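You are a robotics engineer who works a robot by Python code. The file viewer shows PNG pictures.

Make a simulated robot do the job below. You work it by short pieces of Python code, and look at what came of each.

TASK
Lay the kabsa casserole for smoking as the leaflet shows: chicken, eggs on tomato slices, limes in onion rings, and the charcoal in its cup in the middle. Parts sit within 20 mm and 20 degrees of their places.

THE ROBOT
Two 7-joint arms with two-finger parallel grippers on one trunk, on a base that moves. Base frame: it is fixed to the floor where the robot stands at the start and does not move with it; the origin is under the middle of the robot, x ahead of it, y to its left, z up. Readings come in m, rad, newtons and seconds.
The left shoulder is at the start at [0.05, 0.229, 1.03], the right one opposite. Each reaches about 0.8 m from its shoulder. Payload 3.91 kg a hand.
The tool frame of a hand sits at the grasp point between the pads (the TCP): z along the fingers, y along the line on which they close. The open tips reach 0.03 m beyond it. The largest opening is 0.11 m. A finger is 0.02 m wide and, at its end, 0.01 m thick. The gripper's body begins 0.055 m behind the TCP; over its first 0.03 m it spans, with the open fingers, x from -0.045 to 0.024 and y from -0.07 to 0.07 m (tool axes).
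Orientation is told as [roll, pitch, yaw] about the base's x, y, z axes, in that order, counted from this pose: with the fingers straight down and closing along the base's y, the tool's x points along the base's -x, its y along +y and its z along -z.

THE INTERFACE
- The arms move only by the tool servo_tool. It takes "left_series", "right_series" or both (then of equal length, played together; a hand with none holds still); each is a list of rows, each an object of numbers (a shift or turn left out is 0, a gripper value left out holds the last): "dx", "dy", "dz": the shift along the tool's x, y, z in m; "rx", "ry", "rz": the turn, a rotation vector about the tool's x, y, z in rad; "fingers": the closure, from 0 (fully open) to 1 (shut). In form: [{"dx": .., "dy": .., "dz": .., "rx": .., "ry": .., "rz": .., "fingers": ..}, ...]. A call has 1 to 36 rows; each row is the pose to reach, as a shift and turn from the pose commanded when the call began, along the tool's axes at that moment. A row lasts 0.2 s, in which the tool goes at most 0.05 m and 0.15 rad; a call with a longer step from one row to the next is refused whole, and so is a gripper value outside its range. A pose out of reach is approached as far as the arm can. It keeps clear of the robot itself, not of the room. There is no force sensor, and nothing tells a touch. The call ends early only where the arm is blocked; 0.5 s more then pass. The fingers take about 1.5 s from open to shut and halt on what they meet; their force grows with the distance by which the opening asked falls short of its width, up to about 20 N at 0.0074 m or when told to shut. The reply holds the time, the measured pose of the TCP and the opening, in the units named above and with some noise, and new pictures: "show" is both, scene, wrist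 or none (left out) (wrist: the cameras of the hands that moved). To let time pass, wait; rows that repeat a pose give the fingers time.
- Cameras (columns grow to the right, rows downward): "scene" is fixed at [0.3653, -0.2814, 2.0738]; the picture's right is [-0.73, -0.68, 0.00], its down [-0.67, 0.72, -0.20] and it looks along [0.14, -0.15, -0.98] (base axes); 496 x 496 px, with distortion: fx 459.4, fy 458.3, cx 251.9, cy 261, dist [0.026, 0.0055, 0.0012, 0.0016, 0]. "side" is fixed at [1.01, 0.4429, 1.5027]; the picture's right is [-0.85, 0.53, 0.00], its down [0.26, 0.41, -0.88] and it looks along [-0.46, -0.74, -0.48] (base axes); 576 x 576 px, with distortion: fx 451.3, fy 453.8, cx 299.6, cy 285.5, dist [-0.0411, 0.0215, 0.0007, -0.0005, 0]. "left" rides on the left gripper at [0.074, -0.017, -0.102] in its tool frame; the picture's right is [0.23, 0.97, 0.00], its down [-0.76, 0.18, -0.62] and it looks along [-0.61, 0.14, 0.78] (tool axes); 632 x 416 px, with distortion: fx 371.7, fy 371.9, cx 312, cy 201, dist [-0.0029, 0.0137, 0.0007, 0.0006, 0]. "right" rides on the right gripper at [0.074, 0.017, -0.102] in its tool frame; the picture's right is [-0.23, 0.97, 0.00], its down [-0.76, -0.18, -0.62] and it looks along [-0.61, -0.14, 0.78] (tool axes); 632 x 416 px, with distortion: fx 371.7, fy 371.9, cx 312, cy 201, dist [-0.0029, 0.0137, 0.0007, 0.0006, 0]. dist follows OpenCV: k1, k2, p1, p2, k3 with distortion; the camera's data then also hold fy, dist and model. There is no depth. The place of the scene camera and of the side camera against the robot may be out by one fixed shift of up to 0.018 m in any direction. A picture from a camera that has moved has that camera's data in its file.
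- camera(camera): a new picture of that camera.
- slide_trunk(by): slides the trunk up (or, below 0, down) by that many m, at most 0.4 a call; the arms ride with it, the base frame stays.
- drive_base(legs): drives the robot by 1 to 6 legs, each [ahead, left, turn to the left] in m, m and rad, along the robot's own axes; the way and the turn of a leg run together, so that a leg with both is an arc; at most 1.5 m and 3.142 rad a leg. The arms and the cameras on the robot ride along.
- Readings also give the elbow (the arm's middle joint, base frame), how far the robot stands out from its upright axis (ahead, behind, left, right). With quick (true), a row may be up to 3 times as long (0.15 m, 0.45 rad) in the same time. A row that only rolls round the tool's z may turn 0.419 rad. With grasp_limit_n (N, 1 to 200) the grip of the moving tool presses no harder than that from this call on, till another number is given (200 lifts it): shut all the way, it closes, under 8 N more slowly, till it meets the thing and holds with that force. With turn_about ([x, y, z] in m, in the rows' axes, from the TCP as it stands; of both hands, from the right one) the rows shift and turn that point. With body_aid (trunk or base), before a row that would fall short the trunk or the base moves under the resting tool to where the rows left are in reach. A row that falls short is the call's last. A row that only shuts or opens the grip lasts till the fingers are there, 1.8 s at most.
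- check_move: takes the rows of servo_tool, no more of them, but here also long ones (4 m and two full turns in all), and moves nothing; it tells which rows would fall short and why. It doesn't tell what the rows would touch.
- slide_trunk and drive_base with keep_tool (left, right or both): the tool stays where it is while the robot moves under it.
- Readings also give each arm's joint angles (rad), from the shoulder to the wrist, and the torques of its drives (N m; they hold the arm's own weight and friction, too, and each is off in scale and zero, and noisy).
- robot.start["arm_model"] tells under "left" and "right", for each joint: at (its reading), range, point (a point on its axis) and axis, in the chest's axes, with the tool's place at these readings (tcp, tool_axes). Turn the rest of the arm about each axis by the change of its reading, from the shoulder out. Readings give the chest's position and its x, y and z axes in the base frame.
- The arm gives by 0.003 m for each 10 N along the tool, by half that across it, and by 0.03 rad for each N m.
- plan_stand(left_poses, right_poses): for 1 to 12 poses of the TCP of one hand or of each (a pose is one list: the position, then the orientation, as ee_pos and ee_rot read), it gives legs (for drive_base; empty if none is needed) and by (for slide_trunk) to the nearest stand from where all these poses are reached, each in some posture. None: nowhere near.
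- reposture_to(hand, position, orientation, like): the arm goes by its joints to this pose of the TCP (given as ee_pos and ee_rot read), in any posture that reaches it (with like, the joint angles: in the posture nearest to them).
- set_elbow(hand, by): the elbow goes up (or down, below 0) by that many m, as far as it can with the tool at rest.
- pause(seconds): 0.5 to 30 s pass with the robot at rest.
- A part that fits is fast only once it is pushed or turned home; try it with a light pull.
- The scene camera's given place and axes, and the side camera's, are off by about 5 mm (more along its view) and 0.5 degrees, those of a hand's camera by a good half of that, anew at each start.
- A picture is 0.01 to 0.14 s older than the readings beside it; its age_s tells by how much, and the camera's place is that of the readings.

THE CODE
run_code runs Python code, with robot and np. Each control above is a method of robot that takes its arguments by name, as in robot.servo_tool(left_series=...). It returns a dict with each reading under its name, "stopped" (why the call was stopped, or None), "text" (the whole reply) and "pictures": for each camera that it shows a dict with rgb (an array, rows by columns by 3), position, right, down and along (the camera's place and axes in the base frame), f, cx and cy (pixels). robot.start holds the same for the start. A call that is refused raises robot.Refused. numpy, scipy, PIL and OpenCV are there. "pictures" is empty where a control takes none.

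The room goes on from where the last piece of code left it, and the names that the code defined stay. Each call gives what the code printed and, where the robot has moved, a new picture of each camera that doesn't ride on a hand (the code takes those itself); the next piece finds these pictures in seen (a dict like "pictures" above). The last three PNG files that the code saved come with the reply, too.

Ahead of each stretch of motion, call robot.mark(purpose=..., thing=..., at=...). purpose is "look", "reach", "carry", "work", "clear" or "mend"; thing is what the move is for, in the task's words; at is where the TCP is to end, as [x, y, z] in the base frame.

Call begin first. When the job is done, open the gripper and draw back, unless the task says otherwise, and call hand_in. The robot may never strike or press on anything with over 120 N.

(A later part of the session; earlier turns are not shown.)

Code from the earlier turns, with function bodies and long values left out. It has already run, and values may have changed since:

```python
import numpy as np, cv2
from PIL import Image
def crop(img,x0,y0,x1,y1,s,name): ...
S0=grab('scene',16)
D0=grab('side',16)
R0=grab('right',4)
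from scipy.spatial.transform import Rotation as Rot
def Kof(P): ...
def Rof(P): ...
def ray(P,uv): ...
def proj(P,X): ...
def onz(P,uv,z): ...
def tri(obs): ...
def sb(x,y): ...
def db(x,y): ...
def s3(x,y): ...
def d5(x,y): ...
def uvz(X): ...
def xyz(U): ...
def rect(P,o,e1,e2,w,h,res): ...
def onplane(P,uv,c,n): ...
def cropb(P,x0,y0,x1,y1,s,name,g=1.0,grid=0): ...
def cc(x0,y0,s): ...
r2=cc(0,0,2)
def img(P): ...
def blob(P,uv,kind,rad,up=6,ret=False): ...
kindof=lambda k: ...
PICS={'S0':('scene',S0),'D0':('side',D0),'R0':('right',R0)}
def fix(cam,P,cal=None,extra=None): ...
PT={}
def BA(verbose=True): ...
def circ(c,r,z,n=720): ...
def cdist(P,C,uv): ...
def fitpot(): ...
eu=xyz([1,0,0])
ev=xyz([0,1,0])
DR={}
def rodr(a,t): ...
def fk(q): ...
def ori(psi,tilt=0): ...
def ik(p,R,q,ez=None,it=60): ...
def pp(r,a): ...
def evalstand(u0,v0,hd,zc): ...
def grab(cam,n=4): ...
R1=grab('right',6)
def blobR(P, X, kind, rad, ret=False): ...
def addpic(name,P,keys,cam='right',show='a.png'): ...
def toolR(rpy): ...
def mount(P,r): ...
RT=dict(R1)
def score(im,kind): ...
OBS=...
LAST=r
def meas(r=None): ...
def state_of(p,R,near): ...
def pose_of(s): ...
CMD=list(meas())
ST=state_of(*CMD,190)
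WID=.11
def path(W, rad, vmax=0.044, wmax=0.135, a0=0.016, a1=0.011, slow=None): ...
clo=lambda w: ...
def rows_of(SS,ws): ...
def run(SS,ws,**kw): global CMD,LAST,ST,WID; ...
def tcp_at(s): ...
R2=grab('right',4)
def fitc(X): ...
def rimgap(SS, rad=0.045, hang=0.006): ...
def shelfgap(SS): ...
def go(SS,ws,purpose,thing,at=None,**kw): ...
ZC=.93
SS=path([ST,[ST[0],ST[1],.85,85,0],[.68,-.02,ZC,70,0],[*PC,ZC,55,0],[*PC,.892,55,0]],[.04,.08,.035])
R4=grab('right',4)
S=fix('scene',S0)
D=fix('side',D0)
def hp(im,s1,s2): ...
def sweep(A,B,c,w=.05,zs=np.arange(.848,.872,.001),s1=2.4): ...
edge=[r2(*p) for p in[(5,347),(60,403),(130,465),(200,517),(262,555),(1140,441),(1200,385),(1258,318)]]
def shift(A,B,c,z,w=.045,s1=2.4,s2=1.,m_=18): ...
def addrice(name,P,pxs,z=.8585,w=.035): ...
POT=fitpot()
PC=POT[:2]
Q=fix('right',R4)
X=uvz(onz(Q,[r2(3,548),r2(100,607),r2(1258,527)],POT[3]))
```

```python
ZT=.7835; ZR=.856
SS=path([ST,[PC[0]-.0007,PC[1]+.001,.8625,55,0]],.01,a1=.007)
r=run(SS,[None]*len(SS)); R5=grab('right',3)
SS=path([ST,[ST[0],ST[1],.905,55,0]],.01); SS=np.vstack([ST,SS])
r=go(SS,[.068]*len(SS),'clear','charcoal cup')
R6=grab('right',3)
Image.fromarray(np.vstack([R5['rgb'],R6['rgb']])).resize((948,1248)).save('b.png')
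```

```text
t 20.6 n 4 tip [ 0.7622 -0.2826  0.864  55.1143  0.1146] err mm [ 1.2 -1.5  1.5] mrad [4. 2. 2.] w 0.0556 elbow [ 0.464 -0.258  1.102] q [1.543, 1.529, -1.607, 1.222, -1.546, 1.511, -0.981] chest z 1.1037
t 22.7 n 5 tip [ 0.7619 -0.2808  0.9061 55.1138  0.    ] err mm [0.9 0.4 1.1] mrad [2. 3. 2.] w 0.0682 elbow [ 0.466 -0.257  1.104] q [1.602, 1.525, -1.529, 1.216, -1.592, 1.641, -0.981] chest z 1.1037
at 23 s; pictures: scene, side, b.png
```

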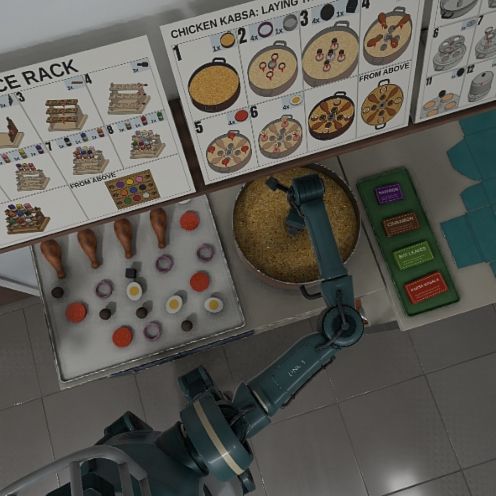

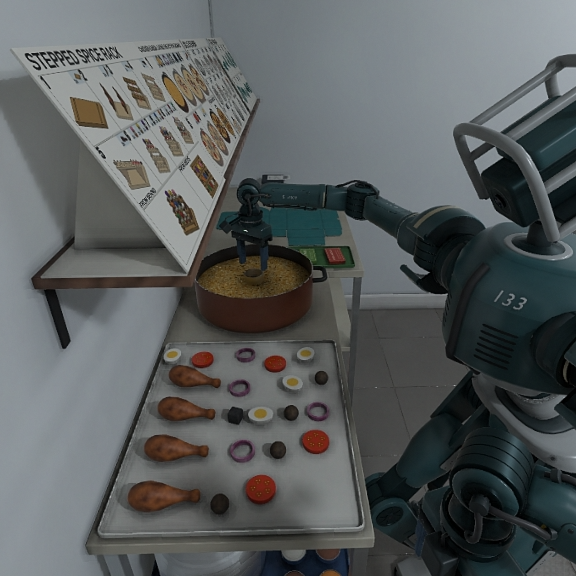

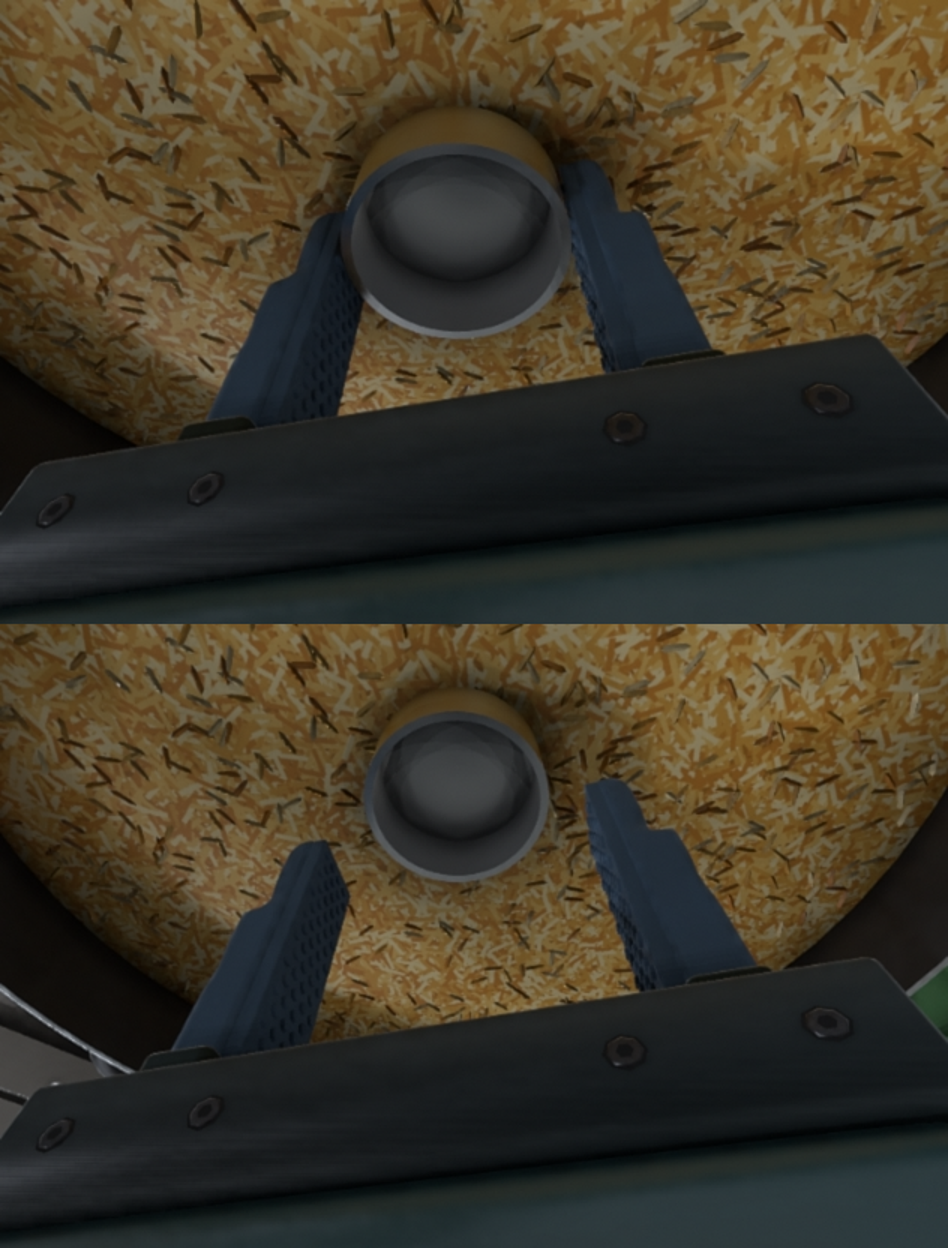

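```python
Q5,Q6=fix('right',R5),fix('right',R6)
for px in [(100,60),(200,50),(450,50),(540,70),(520,140),(110,130)]:
    c=uvz(onz(Q5,px,.857)[0])[:2]; o=sweep(Q5,Q6,c,.03,np.arange(.848,.866,.0005),1.); i=o[:,1].argmax(); j=o[:,2].argmax(); print(c-PC,'best z',o[i,:2],'free',o[j])
r15=lambda x,y: np.array([(x+.5)/1.5-.5,(y-624+.5)/1.5-.5])
rim6=[r15(*p) for p in[(364,795),(457,711),(549,795),(457,882),(390,738),(525,738),(392,857),(522,857)]]
for z in(.879,.881,.883): print(z,fitc(uvz(onz(Q6,rim6,z))))
addrice('R6',R6,[(110,130),(130,80),(170,70),(90,120),(520,140),(480,70),(530,80),(550,130)])
BA(False); POT=fitpot(); PC=POT[:2]
for k in PT:
    if kindof(k) in('ring','tom'): print(k,uvz(PT[k]))
print(np.mean([uvz(PT[k])[2] for k in PT if k.startswith('rice')]))
```

```text
[-0.0268  0.0777] best z [ 0.864  -0.1144] free [ 0.848  -0.2311  0.7205  6.      3.5   ]
[0.0008 0.0525] best z [ 0.864  -0.0836] free [ 0.848  -0.1828  0.7936  3.5     6.    ]
[ 0.061  -0.0139] best z [ 0.848  -0.2318] free [ 0.848  -0.2318  0.8868  6.      3.5   ]
[ 0.079  -0.0445] best z [0.8615 0.0247] free [ 0.866   0.0216  0.6281  4.     -1.    ]
[ 0.0593 -0.0661] best z [0.848  0.8416] free [ 0.85    0.7576  0.9753  1.     -0.5   ]
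[-0.0518  0.0631] best z [0.854  0.5652] free [0.858  0.5035 0.9762 1.5    0.5   ]
0.879 (array([ 0.7613, -0.2833]), np.float64(0.02850752713166326))
0.881 (array([ 0.7621, -0.2827]), np.float64(0.028147164052436217))
0.883 (array([ 0.7629, -0.282 ]), np.float64(0.02778680097321037))
(110, 130) [-0.082  0.066] [-1.7  0.5] 0.74 [1.  2.5 0. ] 0.3
(130, 80) [-0.049  0.07 ] [-1.4  0.4] 0.74 [0.6 2.3 0. ] 0.44
(170, 70) [-0.032  0.058] [-0.9  0.2] 0.61 [0.2 2.1 0. ] 0.6
(90, 120) [-0.084  0.076] [-1.6  0.7] 0.8 [1.1 2.2 0. ] 0.23
(520, 140) [ 0.062 -0.101] [ 0.3 -1.4] 0.69 [-0.1  3.5  0. ] 0.5
(480, 70) [ 0.068 -0.052] [ 0.1 -0.7] 0.77 [0.2 2.1 0. ] 0.59
(530, 80) [ 0.082 -0.074] [ 0.1 -1.1] 0.78 [0.1 2.9 0. ] 0.59
(550, 130) [ 0.076 -0.108] [ 0.5 -1.3] 0.79 [0.3 3.6 0. ] 0.56
[ 0.7615 -0.2822  0.1713  0.8979  0.855   0.7931] 1.4924097469442783
ringA [0.7518 0.2792 0.7876]
ringB [0.5992 0.178  0.7877]
ringC [0.7743 0.0998 0.7872]
ringD [ 0.7704 -0.0214  0.7873]
tomA [0.7118 0.365  0.7876]
tomB [0.6079 0.2594 0.7879]
tomC [0.6953 0.0154 0.7878]
tomD [ 0.8759 -0.0039  0.7876]
tomic [ 0.8598 -0.1667  1.3323]
0.8566218831949426
at 23 s; pictures: none, as the robot has not moved
```

```python
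def simil(A,B,z):
    a=rect(A,xyz([*PC,z]),-ev,-eu,.32,.32,.0003); b=rect(B,xyz([*PC,z]),-ev,-eu,.32,.32,.0003)
    sf=cv2.SIFT_create(4000,contrastThreshold=.01); ka,da_=sf.detectAndCompute(cv2.cvtColor(a,cv2.COLOR_RGB2GRAY),None); kb,db_=sf.detectAndCompute(cv2.cvtColor(b,cv2.COLOR_RGB2GRAY),None)
    ms=[m for m,n in cv2.BFMatcher().knnMatch(da_,db_,k=2) if m.distance<.7*n.distance]
    pa=np.array([ka[m.queryIdx].pt for m in ms]); pb=np.array([kb[m.trainIdx].pt for m in ms]); f=lambda p:np.c_[.16-p[:,1]*.0003,.16-p[:,0]*.0003]*1000
    pa,pb=f(pa),f(pb); ok=np.hypot(*(pa-pb).T)<15
    M,inl=cv2.estimateAffinePartial2D(pa[ok],pb[ok],ransacReprojThreshold=.7); return 'n',inl.sum(),'scale',np.hypot(M[0,0],M[1,0]).round(4),'rot',M[1,0].round(4),'shift',M[:,2].round(2)
Q4,Q5,Q6=fix('right',R4),fix('right',R5),fix('right',R6)
for P in(Q4,Q5,Q6): print(uvz(P['position']),P['age_s'],P['sd'])
for z in(.855,.858):
    print(z,'4-6',simil(Q4,Q6,z)); print(z,'5-6',simil(Q5,Q6,z))
R7=grab('right',2); print(uvz(R7['position']),uvz(R6['position']),R7['age_s'],simil(fix('right',R7),Q6,.857))
```

```text
[ 0.8217 -0.2323  1.0236] 0.028 [0. 0. 0.]
[ 0.8199 -0.2329  0.9952] 0.032 [0. 0. 0.]
[ 0.8218 -0.2336  1.0373] 0.039 [0. 0. 0.]
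0.855 4-6 ('n', np.uint64(1405), 'scale', np.float64(0.998), 'rot', np.float64(0.0024), 'shift', array([-0.61,  0.5 ]))
0.855 5-6 ('n', np.uint64(1102), 'scale', np.float64(1.0032), 'rot', np.float64(0.0014), 'shift', array([ 0.29, -1.74]))
0.858 4-6 ('n', np.uint64(1366), 'scale', np.float64(0.9995), 'rot', np.float64(0.0024), 'shift', array([-0.68,  0.4 ]))
0.858 5-6 ('n', np.uint64(1094), 'scale', np.float64(1.0082), 'rot', np.float64(0.0014), 'shift', array([ 0.03, -1.98]))
[ 0.8197 -0.2323  1.0379] [ 0.8197 -0.2323  1.0379] 0.039 ('n', np.uint64(3439), 'scale', np.float64(1.0), 'rot', np.float64(-0.0), 'shift', array([ 0., -0.]))
at 23 s; pictures: none, as the robot has not moved
```

```python
ZT=.7833; ZR=.857
def box(x,y,z,n=(3,3,3)): return np.stack(np.meshgrid(np.linspace(*x,n[0]),np.linspace(*y,n[1]),np.linspace(*z,n[2])),-1).reshape(-1,3)
def hand_pts(w):
    h=w/2; F=[]
    for s in(1,-1):
        F+=[box((-.01,.01),(s*h,s*(h+.01)),(.006,.03),(5,3,4)),box((-.011,.011),(s*h,s*(h+.016)),(-.055,.005),(3,2,8))]
    return np.vstack(F+[box((-.024,.024),(-.055,.055),(-.10,-.055),(4,9,3)),box((-.046,-.024),(-.018,.018),(-.10,-.055),(2,3,3)),box((.06,.102),(0,.036),(-.13,-.095),(3,3,3))])
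# things as lists of upright cylinders (u,v,r,top)
TH_={'ring':(.0237,.010),'tom':(.027,.009),'lime':(.016,.033),'coal':(.016,.024),'cup':(.028,.026),'egg':(.0265,.021)}
WORLD={k:[(*uvz(PT[k])[:2],TH_[kindof(k)][0],ZT+TH_[kindof(k)][1])] for k in PT if kindof(k) and k not in('eggic','tomic')}
def drumcyl(m,ang,z0):
    h=np.array([np.cos(np.radians(ang)),np.sin(np.radians(ang))]); return [(*(m+h*d),r_,z0+t) for d,r_,t in[(.015,.018,.045),(0,.0245,.05),(-.02,.02,.044),(-.04,.013,.034),(-.058,.009,.026),(-.075,.011,.025)]]
for k,(m,kn) in DR.items(): WORLD['drum'+k]=drumcyl(m[:2],np.degrees(np.arctan2(*(m-kn)[1::-1])),ZT)
WORLD['cup']=[(*PC,.028,ZR+.026)]
def clear(SS,ws,skip=(),load=None,start=None):
    A=np.vstack([ST if start is None else start,SS]); ws=[ws[0]]+list(ws); best={}
    for i in range(len(A)-1):
        for t in(.34,.67,1):
            s=A[i]+(A[i+1]-A[i])*t; p,R=pose_of(s); H=hand_pts(ws[i+1])
            if load is not None: H=np.vstack([H,load])
            X=uvz(p+H@R.T); rr=np.hypot(*(X[:,:2]-PC).T)
            g={'pot':np.hypot(np.maximum(np.abs(rr-POT[2])-.002,0),np.maximum(X[:,2]-POT[3],0)).min(),'wall':(.99-X[:,0]).min(),
               'trayrim':np.hypot(np.minimum.reduce([np.abs(X[:,1]+.066),np.abs(X[:,0]-.544),np.abs(X[:,1]-.437),np.abs(X[:,0]-.975)]),np.maximum(X[:,2]-.797,0)).min()-.003}
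            for k,C in WORLD.items():
                if k in skip: continue
                g[k]=min(np.hypot(np.maximum(np.hypot(X[:,0]-c[0],X[:,1]-c[1])-c[2],0),np.maximum(X[:,2]-c[3],0)).min() for c in C)
            for k in g:
                if g[k]<best.get(k,(9,))[0]: best[k]=(g[k],i)
    return ', '.join(f'{k} {v[0]*1000:.0f}@{v[1]}' for k,v in sorted(best.items(),key=lambda kv:kv[1][0])[:4])+f', shelf {shelfgap(SS)*1000:.0f}'
def disc(r_,z0,z1=None,tilt=0):
    a=np.linspace(0,2*np.pi,16,endpoint=False); P=np.vstack([np.c_[r_*np.cos(a),r_*np.sin(a),np.full(16,z)] for z in(z0,z1 if z1 is not None else z0)])
    R=ori(0,tilt); return xyz(P)@R+[0,0,.03]
def way(tray,pot,zc=.928,zlift=.05,out=.065):
    # waypoints from a tray pose to a casserole pose
    tray,pot=np.array(tray,float),np.array(pot,float); ts=np.linspace(0,1,200); L=tray+(pot-tray)*ts[:,None]
    t=ts[np.argmax(np.hypot(*(L[:,:2]-PC).T)<POT[2]+out)]; d=np.hypot(*(pot-tray)[:2])
    up=tray.copy(); over=pot.copy(); over[2]=zc
    if t*d<.06: up[2]=zc; return [tray,up,over,pot],[.05,.035]
    up[2]+=zlift+.01; x=tray+(pot-tray)*t; x[2]=zc
    return [tray,up,x,over,pot],[.04,.05,.035]
def plan_reach(g,w,zc=.928,start=None,w0=None):
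    s0=np.array(ST if start is None else start); W,rad=way(g,s0,zc)
    W=W[::-1]; rad=rad[::-1]; W.pop(1); rad.pop(0)
    SS=path(W,rad,a1=.008); n=len(SS); w0=WID if w0 is None else w0
    if abs(w-w0)<.0035: w=w0
    return SS,list(np.interp(np.arange(n),[0,max(n*.4,1)],[w0,w])) if abs(w-w0)>.03 else [w]*n
def plan_carry(pl,zc=.928,start=None,**k):
    W,rad=way(ST if start is None else start,pl,zc,**k); return path(W,rad,a1=.008)
def pp(r_,a): return PC+r_*np.array([np.cos(np.radians(a)),np.sin(np.radians(a))])
RINGS=[('ringA',45,0,45),('ringC',20,-90,40),('ringB',45,180,40),('ringD',85,90,55)]
s0=ST.copy()
for k,ps,a,pq in RINGS:
    g=[*uvz(PT[k])[:2],ZT+.0025,ps,0]; pl=[*pp(.067,a),ZR+.0028,pq,0]
    SS,ws=plan_reach(g,.066,start=s0); print(k,'reach',len(SS),clear(SS,ws,[k],start=s0))
    SS=plan_carry(pl,start=g); print('  carry',len(SS),clear(SS,[.057]*len(SS),[k],disc(.0237,-.003),start=g)); s0=np.array(pl); s0[2]=.915
```

```text
ringA reach 19 limeB 17@17, pot 21@4, cup 23@0, tomA 23@17, shelf 29
  carry 20 cup 9@19, limeB 19@0, pot 27@11, tomA 28@0, shelf 22
ringC reach 15 pot 24@4, drumD 26@14, coal 27@14, eggA 32@14, shelf 24
  carry 18 cup 5@17, drumD 20@1, pot 26@7, coal 33@0, shelf 22
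ringB reach 18 trayrim 14@16, eggB 19@17, limeC 22@16, pot 25@5, shelf 36
  carry 18 cup 12@17, trayrim 18@0, limeC 19@1, eggB 25@0, shelf 71
ringD reach 13 tomC 13@11, pot 23@4, trayrim 28@11, cup 33@1, shelf 29
  carry 13 cup 16@10, tomC 17@0, trayrim 18@0, pot 27@5, shelf 22
at 23 s; pictures: none, as the robot has not moved
```

```python
def pick(thing,key,g,w,force=8,zc=.928,SSws=None):
    SS,ws=SSws or plan_reach(g,w,zc); print('reach clear:',clear(SS,ws,[key]))
    r=go(np.vstack([SS,SS[-1]]),ws+[0.],'reach',thing,grasp_limit_n=force); return r
def carry(thing,key,pl,load=None,skip=(),SS=None,**k):
    SS=plan_carry(pl,**k) if SS is None else SS; print('carry clear:',clear(SS,[LAST['right_width']]*len(SS),[key,*skip],load))
    return go(SS,[None]*len(SS),'carry',thing)
def release(thing,w,z=.915,back=0.):
    e=ST.copy(); e[2]=z; e[:2]-=back*np.array([np.cos(np.radians(e[3])),np.sin(np.radians(e[3]))])
    SS=np.vstack([ST,path([ST,e],.01,a1=.016)]); return go(SS,[w]*len(SS),'clear',thing)
SNAP=[]
def snap(): 
    P=grab('right',2); SNAP.append(P); return P
def show(n=2,name='b.png',g=1.3):
    ims=[np.clip(p['f32']*g,0,255).astype(np.uint8) for p in SNAP[-n:]]
    if n<=2: Image.fromarray(np.vstack(ims)).resize((948,624*n)).save(name)
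    else:
        if n%2: ims.append(ims[0]*0)
        Image.fromarray(np.vstack([np.hstack(ims[i:i+2]) for i in range(0,len(ims),2)])).save(name)
r=pick('onion ring','ringA',[*uvz(PT['ringA'])[:2],ZT+.0025,40,0],.068); snap(); show(1)
```

```text
reach clear: pot 20@4, limeB 22@17, cup 23@0, tomA 23@17, shelf 29
t 28.6 n 20 tip [ 0.7538  0.2792  0.785  40.1596  0.    ] err mm [ 2.1 -0.1 -0.8] mrad [5. 4. 3.] w 0.0454 elbow [0.65  0.001 1.055] q [1.391, 0.443, -1.623, 1.414, -1.709, 1.415, 0.574] chest z 1.1081
at 29 s; pictures: scene, side, b.png
```

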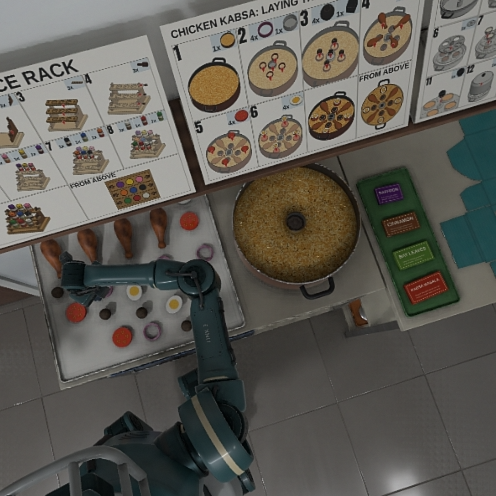

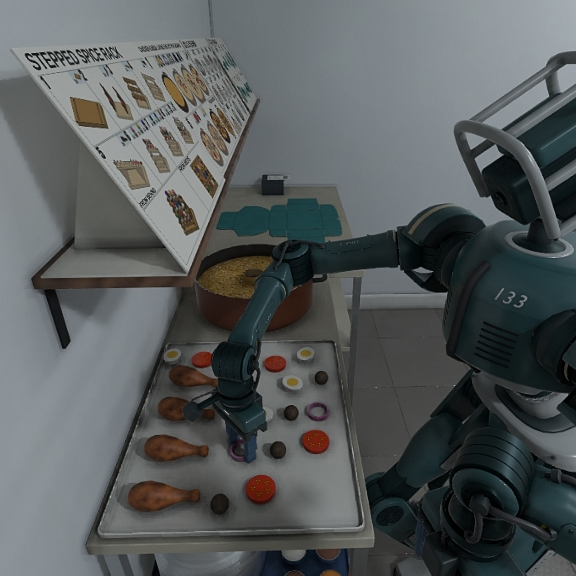

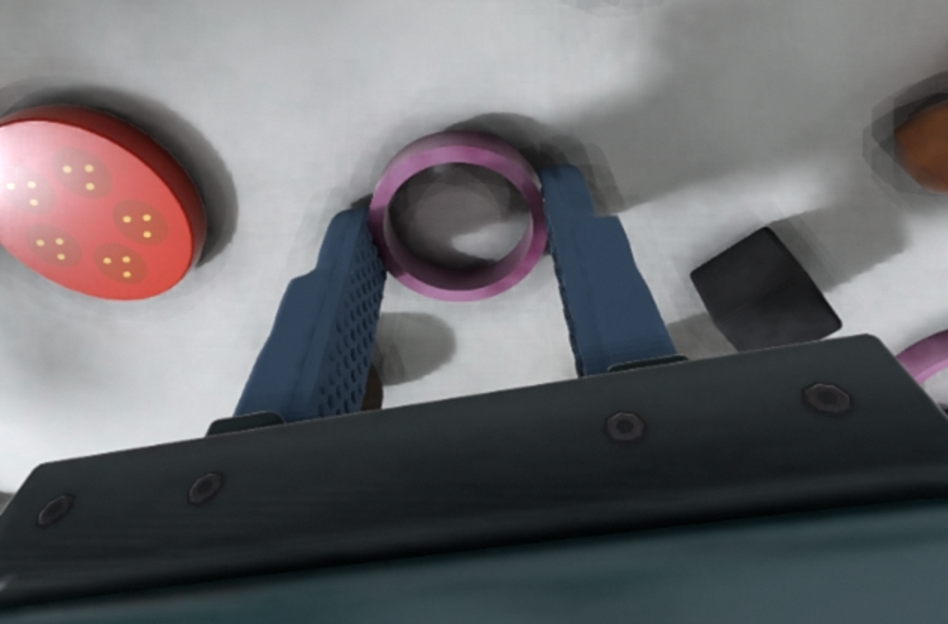

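```python
_run=run
def run(SS,ws,**kw):
    global CMD
    r=_run(SS,ws,**kw); p,R=meas(); e=p-CMD[0]
    if not(ws[-1] and ST[2]>.9): e[2]=0
    CMD[0]=CMD[0]+.25*np.clip(e,-.003,.003); CMD[1]=Rot.from_rotvec(.15*Rot.from_matrix(R@CMD[1].T).as_rotvec()).as_matrix()@CMD[1]
    return r
CMD[0]=CMD[0]+xyz([.0008,0,0])
RL=disc(.0237,-.003)
carry('onion ring','ringA',[*pp(.067,0),ZR+.0028,20,0],RL); snap()
release('onion ring',.06); snap(); show(2)
WORLD['ringA']=[(*pp(.067,0),.0237,ZR+.01)]
```

```text
carry clear: cup 15@17, limeB 24@0, pot 27@11, tomA 34@0, shelf 22
t 32.9 n 20 tip [ 0.8284 -0.2828  0.86   20.0378 -0.4584] err mm [ 0.2 -0.6  0.2] mrad [-2.  8.  1.] w 0.045 elbow [ 0.536 -0.211  1.096] q [1.398, 1.246, -1.424, 0.792, -1.6, 1.525, -0.52] chest z 1.1133
t 34.3 n 5 tip [ 0.8282 -0.282   0.9143 20.2104 -0.2865] err mm [-0.2  0.2 -0.7] mrad [-3.  4.  4.] w 0.0601 elbow [ 0.539 -0.214  1.112] q [1.525, 1.25, -1.395, 0.801, -1.676, 1.66, -0.518] chest z 1.1132
at 34 s; pictures: scene, side, b.png
```

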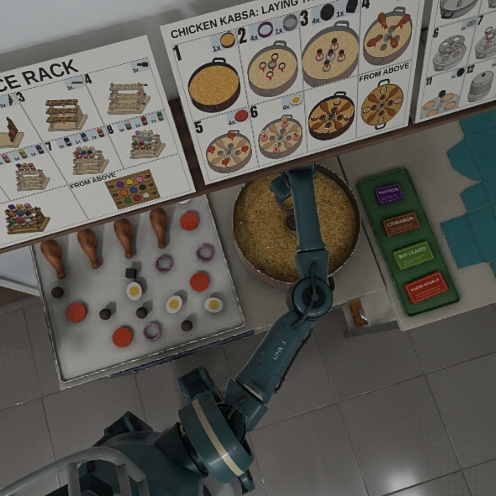

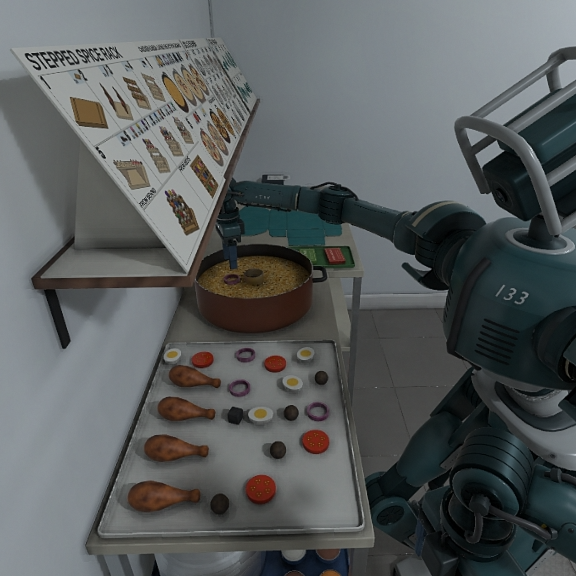

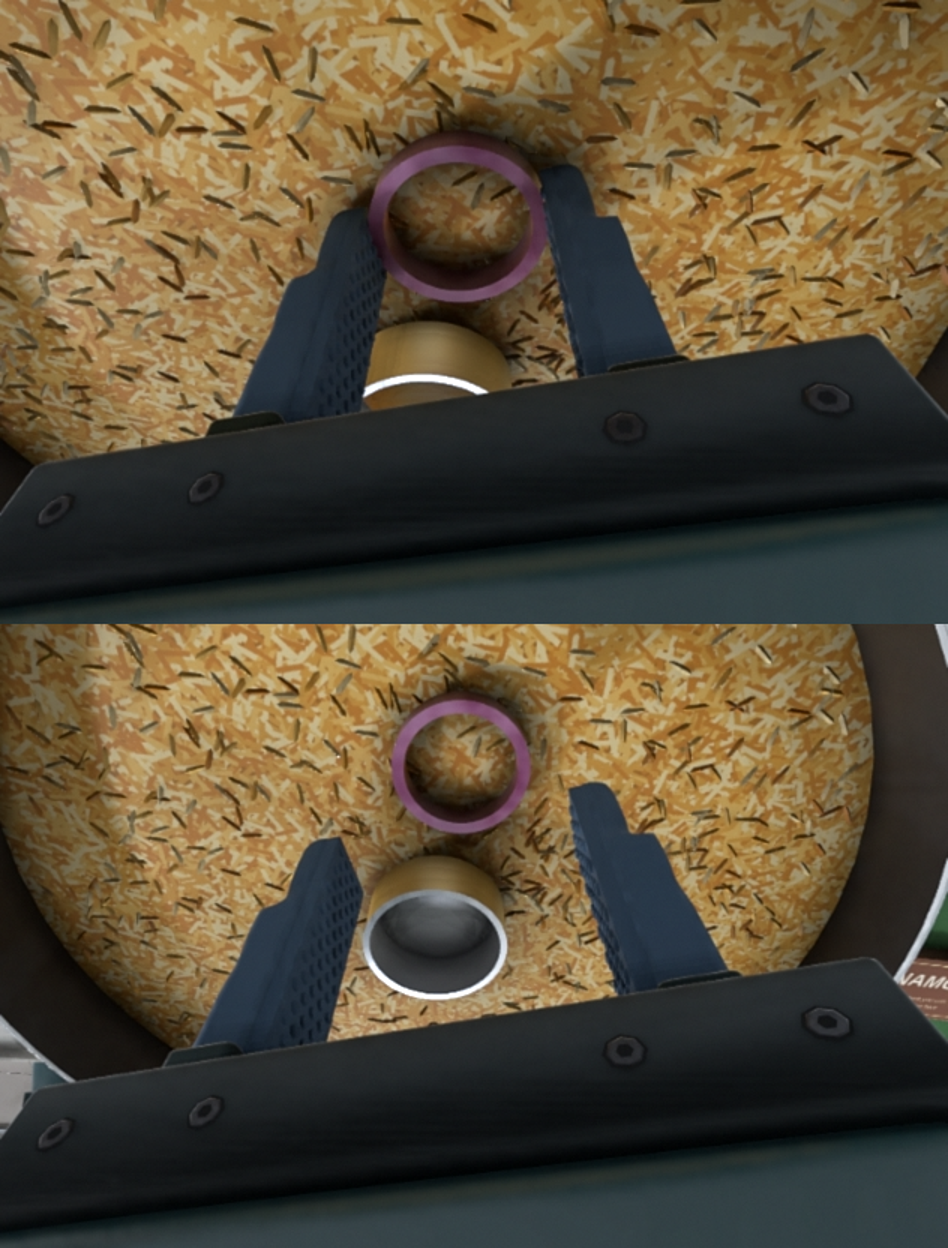

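```python
def ring(k,ps,a,pq):
    r=pick('onion ring',k,[*uvz(PT[k])[:2],ZT+.0025,ps,0],.067); snap()
    assert .042<r['right_width']<.049
    r=carry('onion ring',k,[*pp(.067,a),ZR+.0028,pq,0],RL); assert r['right_width']>.042
    release('onion ring',.06); snap(); WORLD[k]=[(*pp(.067,a),.0237,ZR+.01)]
ring('ringC',5,-90,-58)
ring('ringB',25,180,15)
show(4)
```

```text
reach clear: pot 24@4, coal 28@14, eggA 35@14, drumD 35@14, shelf 24
t 39.4 n 16 tip [ 0.7747  0.0989  0.7867  5.0841 -0.1146] err mm [ 0.5 -0.9  0.9] mrad [-1.  2.  1.] w 0.0452 elbow [ 0.596 -0.138  1.058] q [1.278, 0.916, -1.499, 1.616, -1.759, 1.421, 0.909] chest z 1.1135
carry clear: cup 16@15, drumD 20@1, pot 26@7, ringA 36@17, shelf 22
t 43.4 n 18 tip [  0.7603  -0.3483   0.8606 -57.8838  -0.1146] err mm [-1.1  0.8  0.8] mrad [1. 3. 2.] w 0.0452 elbow [ 0.479 -0.253  1.102] q [1.243, 1.47, -1.311, 0.913, -1.555, 1.499, 0.74] chest z 1.1136
t 45.0 n 5 tip [  0.7619  -0.351    0.9159 -57.884    0.    ] err mm [ 0.4 -1.8  0.9] mrad [-1.  2.  2.] w 0.0598 elbow [ 0.48  -0.249  1.107] q [1.361, 1.463, -1.225, 0.902, -1.674, 1.667, 0.731] chest z 1.1135
reach clear: tomB 15@16, eggB 20@17, trayrim 25@16, pot 26@5, shelf 36
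t 50.3 n 19 tip [ 0.5992  0.1784  0.7852 25.0801  0.1146] err mm [-0.   0.4 -0.6] mrad [-0. -2.  1.] w 0.0464 elbow [ 0.599 -0.123  1.023] q [1.148, 0.845, -1.494, 2.194, -1.939, 1.539, 1.199] chest z 1.1107
carry clear: cup 16@15, limeC 19@0, tomB 22@0, pot 27@9, shelf 71
t 54.2 n 18 tip [ 0.6958 -0.283   0.8589 15.1108 -0.1719] err mm [ 1.4 -0.8 -0.9] mrad [-1.  3.  2.] w 0.0464 elbow [ 0.397 -0.275  1.128] q [1.169, 1.758, -1.358, 1.51, -1.485, 1.398, -0.22] chest z 1.1109
t 55.8 n 5 tip [ 0.6941 -0.2815  0.9155 15.1108 -0.0573] err mm [-0.4  0.7  0.5] mrad [-0.  1.  2.] w 0.0605 elbow [ 0.394 -0.275  1.128] q [1.276, 1.77, -1.271, 1.518, -1.513, 1.588, -0.215] chest z 1.1106
at 56 s; pictures: scene, side, b.png
```

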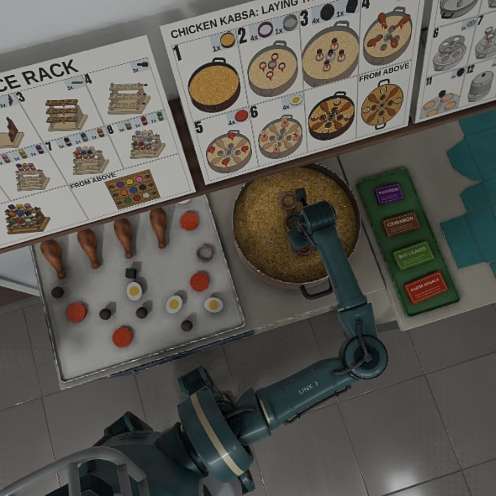

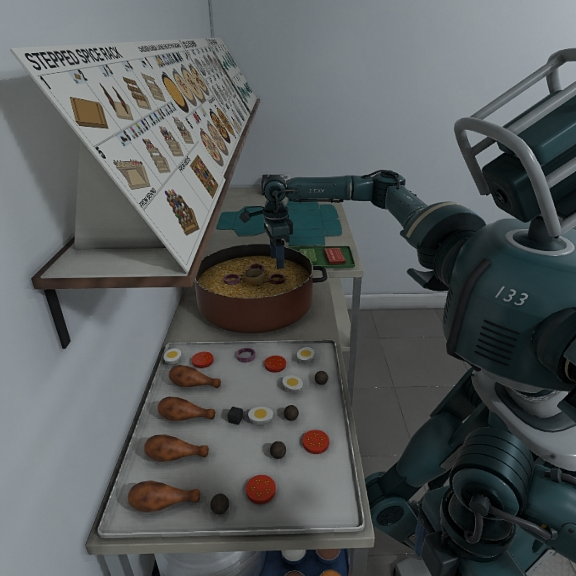

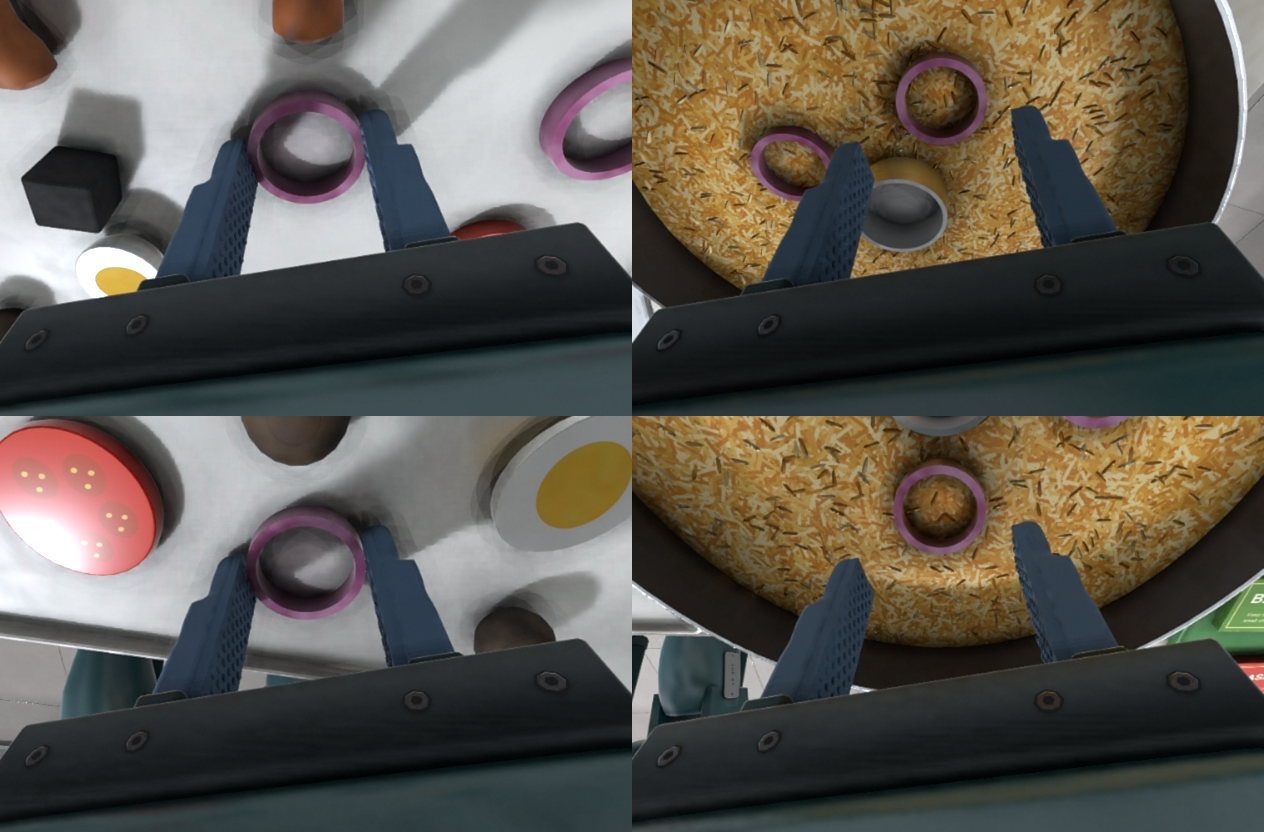

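```python
ring('ringD',78,90,68)
def plan_view(P,cam,z,name=None,res=.0004,w=.38,g=1.4,marks=True):
    im=np.clip(rect(fix(cam,P),xyz([*PC,z]),-ev,-eu,w,w,res)*g,0,255).astype(np.uint8); c0=w/2/res
    if marks:
        for r_,As in[(0,[0]),(.067,[0,90,180,270]),(.129,[0,90,180,270])]:
            for a in As:
                q=pp(r_,a)-PC; cv2.drawMarker(im,(int(round(c0-q[1]/res)),int(round(c0-q[0]/res))),(0,255,0),cv2.MARKER_CROSS,14,1)
        for a in(45,135,225,315):
            q,q2=pp(.04,a)-PC,pp(.162,a)-PC; cv2.line(im,(int(c0-q[1]/res),int(c0-q[0]/res)),(int(c0-q2[1]/res),int(c0-q2[0]/res)),(0,255,255),1)
    if name: Image.fromarray(im).save(name)
    return im
RP={}
for k,a,P in[('ringA',0,SNAP[2]),('ringC',-90,SNAP[4]),('ringB',180,SNAP[6]),('ringD',90,SNAP[8])]:
    X,sh,vis=blobR(fix('right',P),xyz([*pp(.067,a),ZR+.005]),'ring',.036); RP[a]=uvz(X)[:2]; print(k,((RP[a]-pp(.067,a))*1000).round(1),np.round(sh,4))
show(2); plan_view(SNAP[-1],'right',ZR+.01,'a.png')
```

```text
reach clear: tomC 12@13, trayrim 23@13, pot 23@5, cup 34@2, shelf 28
t 60.9 n 16 tip [ 0.7698 -0.0204  0.7856 77.8598  0.1719] err mm [-0.7  0.9 -0.2] mrad [ 2. -4. -2.] w 0.0452 elbow [ 0.537 -0.207  1.062] q [1.134, 1.199, -1.354, 1.653, -1.744, 1.389, -0.616] chest z 1.1149
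carry clear: cup 15@10, trayrim 18@0, tomC 23@0, pot 27@5, shelf 22
t 63.9 n 13 tip [ 0.7609 -0.2154  0.8592 68.0049  0.1719] err mm [-0.7 -0.3 -0.6] mrad [ 2. -4.  0.] w 0.0452 elbow [ 0.463 -0.257  1.107] q [1.162, 1.525, -1.248, 1.442, -1.576, 1.478, -0.983] chest z 1.1149
t 65.5 n 5 tip [ 0.7619 -0.2146  0.9147 68.0049  0.1719] err mm [ 0.3  0.5 -0.3] mrad [ 2. -4.  0.] w 0.06 elbow [ 0.462 -0.253  1.112] q [1.241, 1.525, -1.155, 1.442, -1.595, 1.649, -0.983] chest z 1.1148
ringA [-1.7 -1.6] [  0.0479   0.05   171.5487]
ringC [-2.5  1.7] [ 0.0483  0.0502 74.3246]
ringB [-2.4 -1. ] [0.0485 0.0489 7.659 ]
ringD [-2.2 -1.4] [  0.0482   0.0504 119.7394]
at 66 s; pictures: scene, side, b.png, a.png
```

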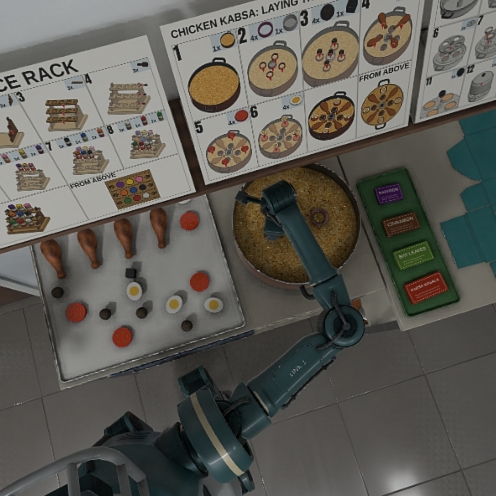

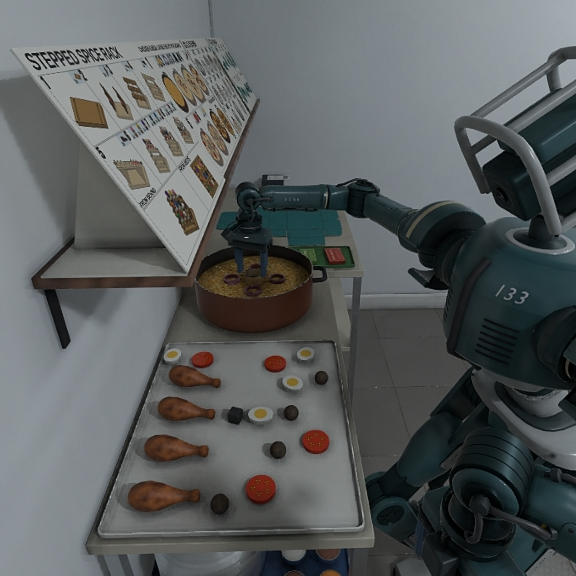

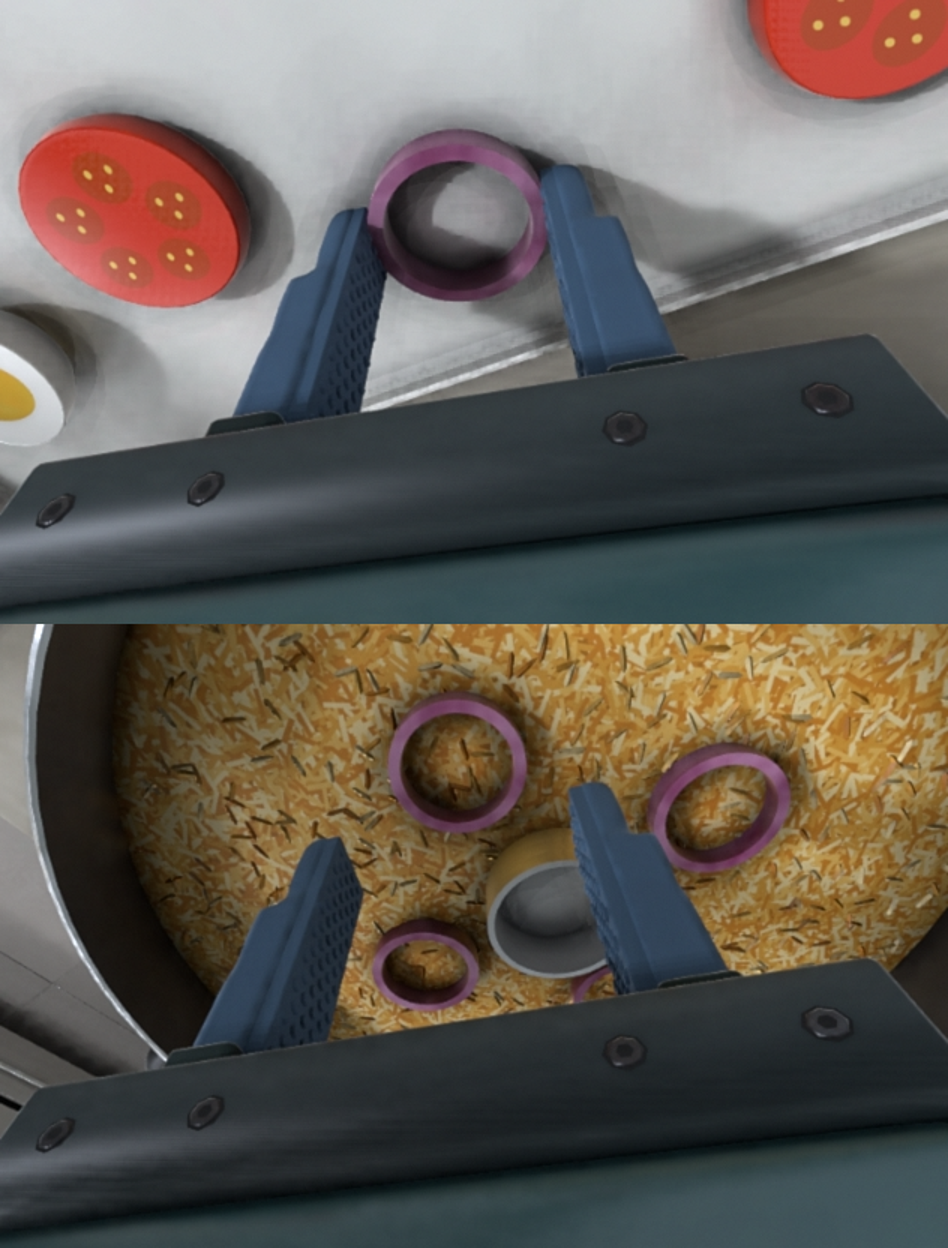

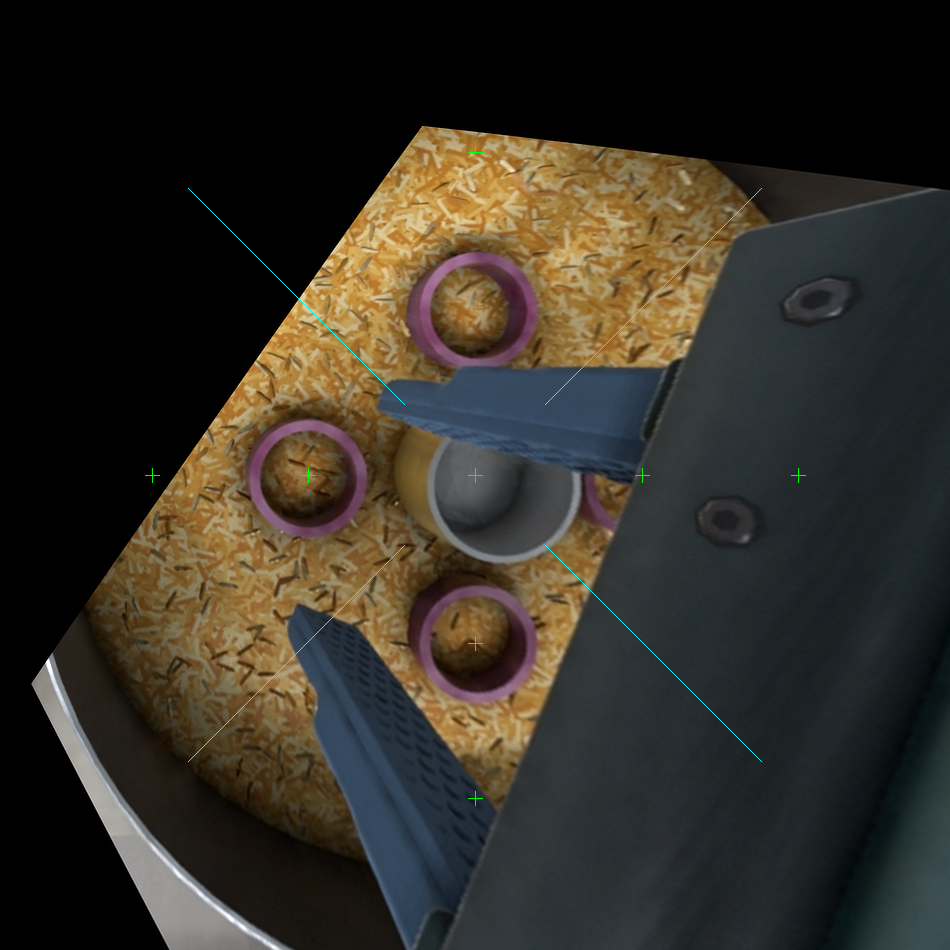

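```python
QT=fix('right',RT)
def tool_on(uv,z):
    d=ray(QT,uv); t=(z-QT['position'][2])/d[:,2]; return QT['position']+d*t[:,None]
f15=lambda x,y: np.array([(x+.5)/1.5-.5,(y+.5)/1.5-.5])
P=SNAP[7]; im=cropb(P,235,75,375,215,7,None,1.5)
def draw(im,Q,X,x0,y0,s,col):
    cv2.polylines(im,[((proj(Q,X)-[x0,y0]+.5)*s).astype(np.int32)],False,col,1)
inner=[f15(*p) for p in[(386,222),(457,161),(530,222),(457,287),(408,177),(508,178),(408,268),(508,268)]]
outer=[f15(*p) for p in[(457,145),(457,300),(400,160),(515,162),(400,284),(515,284)]]
for z in(.020,.022,.024): print(z,fitc(tool_on(inner,z)),fitc(tool_on(outer,z)))
c_,ro=fitc(tool_on(outer,.022)); a=np.linspace(0,2*np.pi,100)
for z,col in[(.022,(0,255,0)),(.032,(255,255,0))]: draw(im,QT,np.c_[c_[0]+ro*np.cos(a),c_[1]+ro*np.sin(a),np.full(100,z)],235,75,7,col)
Image.fromarray(im).save('a.png')
ims=[]
for P,cam,k in[(D0,'side','limeA'),(D0,'side','limeD'),(R0,'right','limeD'),(R1,'right','limeC')]:
    Q=fix(cam,P); d=PT[k]-Q['position']; d/=np.linalg.norm(d); e1_=np.cross(d,[0,0,1]); e1_/=np.linalg.norm(e1_); e2_=np.cross(d,e1_)
    im=np.clip(rect(Q,PT[k],e1_,e2_,.05,.05,.000125)*1.8,0,255).astype(np.uint8)[:400,:400].copy(); cv2.circle(im,(200,200),124,(0,255,0),1); ims.append(im); print(np.degrees(np.arcsin(-d[2])))
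Image.fromarray(np.hstack(ims)).save('b.png')
cropb(R2,440,120,540,220,8,'c.png',2)
```

```text
0.02 (array([0.0038, 0.0003]), np.float64(0.01812107283300754)) (array([ 0.0034, -0.0001]), np.float64(0.022740629893765907))
0.022 (array([0.0027, 0.    ]), np.float64(0.018419675042600732)) (array([ 0.0022, -0.0004]), np.float64(0.02311535397309585))
0.024 (array([ 0.0015, -0.0003]), np.float64(0.018718277252193924)) (array([ 0.001 , -0.0007]), np.float64(0.023490078052425773))
54.07293614094546
40.690348028219006
54.30317460508459
75.56245930291341
at 66 s; pictures: a.png, b.png, c.png
```

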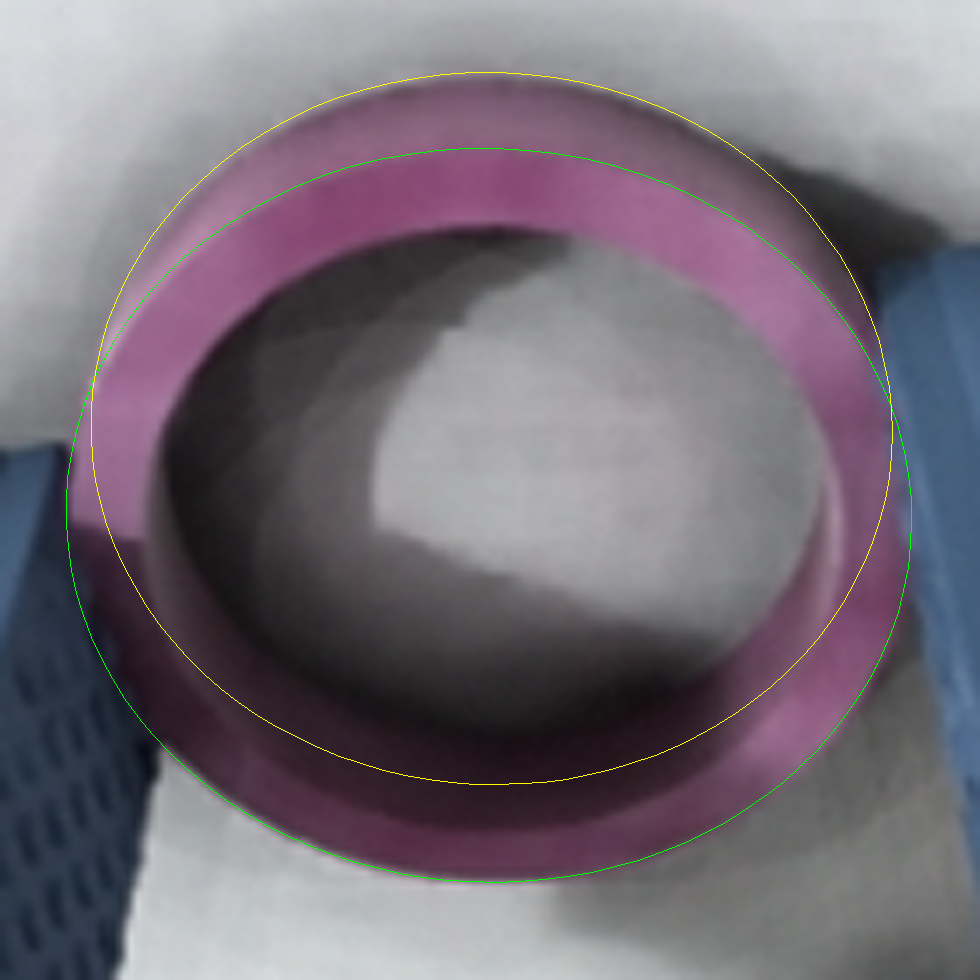

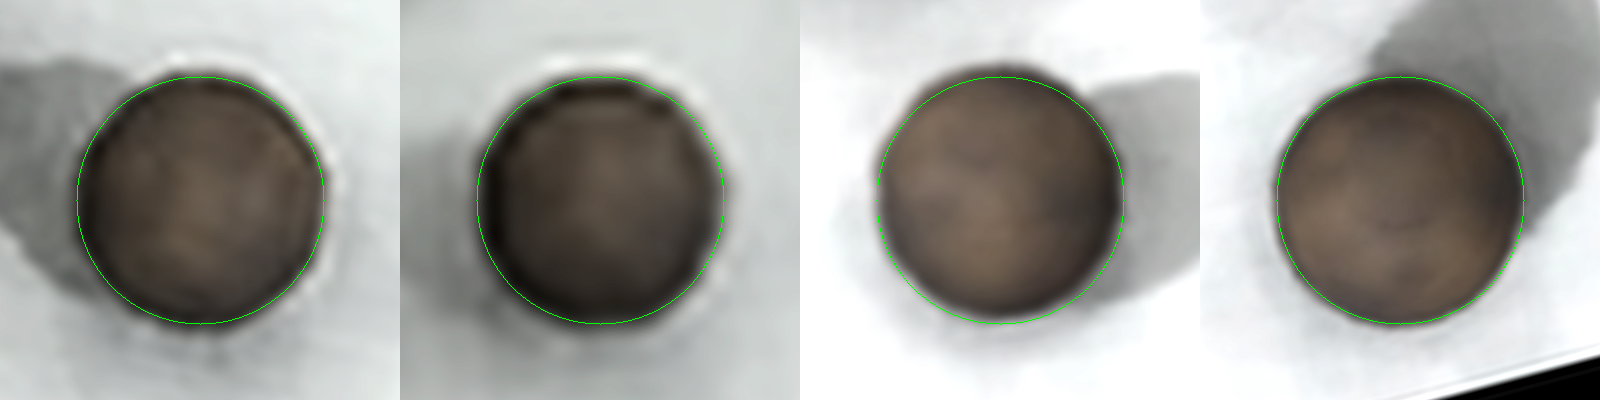

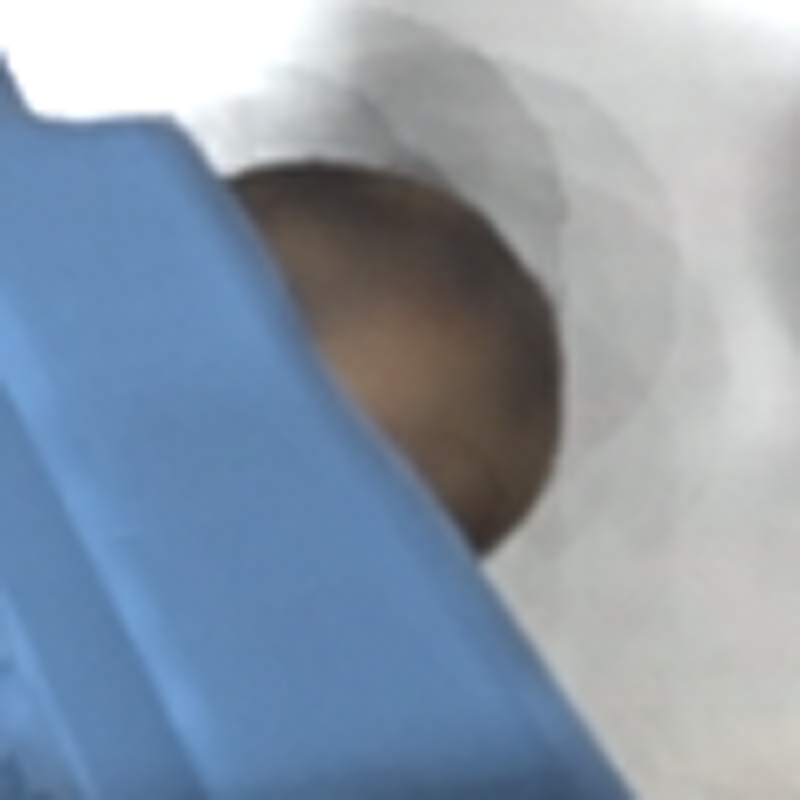

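```python
def edgefit(Q,c,z,r0,kind,sign,span=.003,mask=None):
    # radial edges of the colour score round a level circle; returns pixels
    im=cv2.GaussianBlur(img(Q),(0,0),.6); a=np.linspace(0,2*np.pi,72,endpoint=False); rs=np.linspace(r0-span,r0+span,41); out=[]
    for t in a:
        X=xyz(np.c_[c[0]+rs*np.cos(t),c[1]+rs*np.sin(t),np.full(41,z)]); uv=proj(Q,X).astype(np.float32)
        v=cv2.remap(im,uv[None,:,0],uv[None,:,1],cv2.INTER_LINEAR)[0]; s=np.gradient(kind(v))*sign; out.append(uv[np.argmax(s)])
    return np.array(out),a
pinkish=lambda v:(v[:,2]-v[:,1])/(v.sum(1)+10)
V=[]
for k,a,P in[('ringA',0,SNAP[2]),('ringC',-90,SNAP[4]),('ringB',180,SNAP[6]),('ringD',90,SNAP[8])]:
    Q=fix('right',P); im=np.clip(rect(Q,xyz([*pp(.067,a),ZR+.009]),-ev,-eu,.06,.06,.0001)*1.4,0,255).astype(np.uint8)[:600,:600].copy()
    cv2.circle(im,(300,300),231,(0,255,0),1); cv2.circle(im,(300,300),184,(0,255,0),1); V.append(im)
Image.fromarray(np.vstack([np.hstack(V[:2]),np.hstack(V[2:])])).save('a.png')
```

```text
at 66 s; pictures: a.png
```

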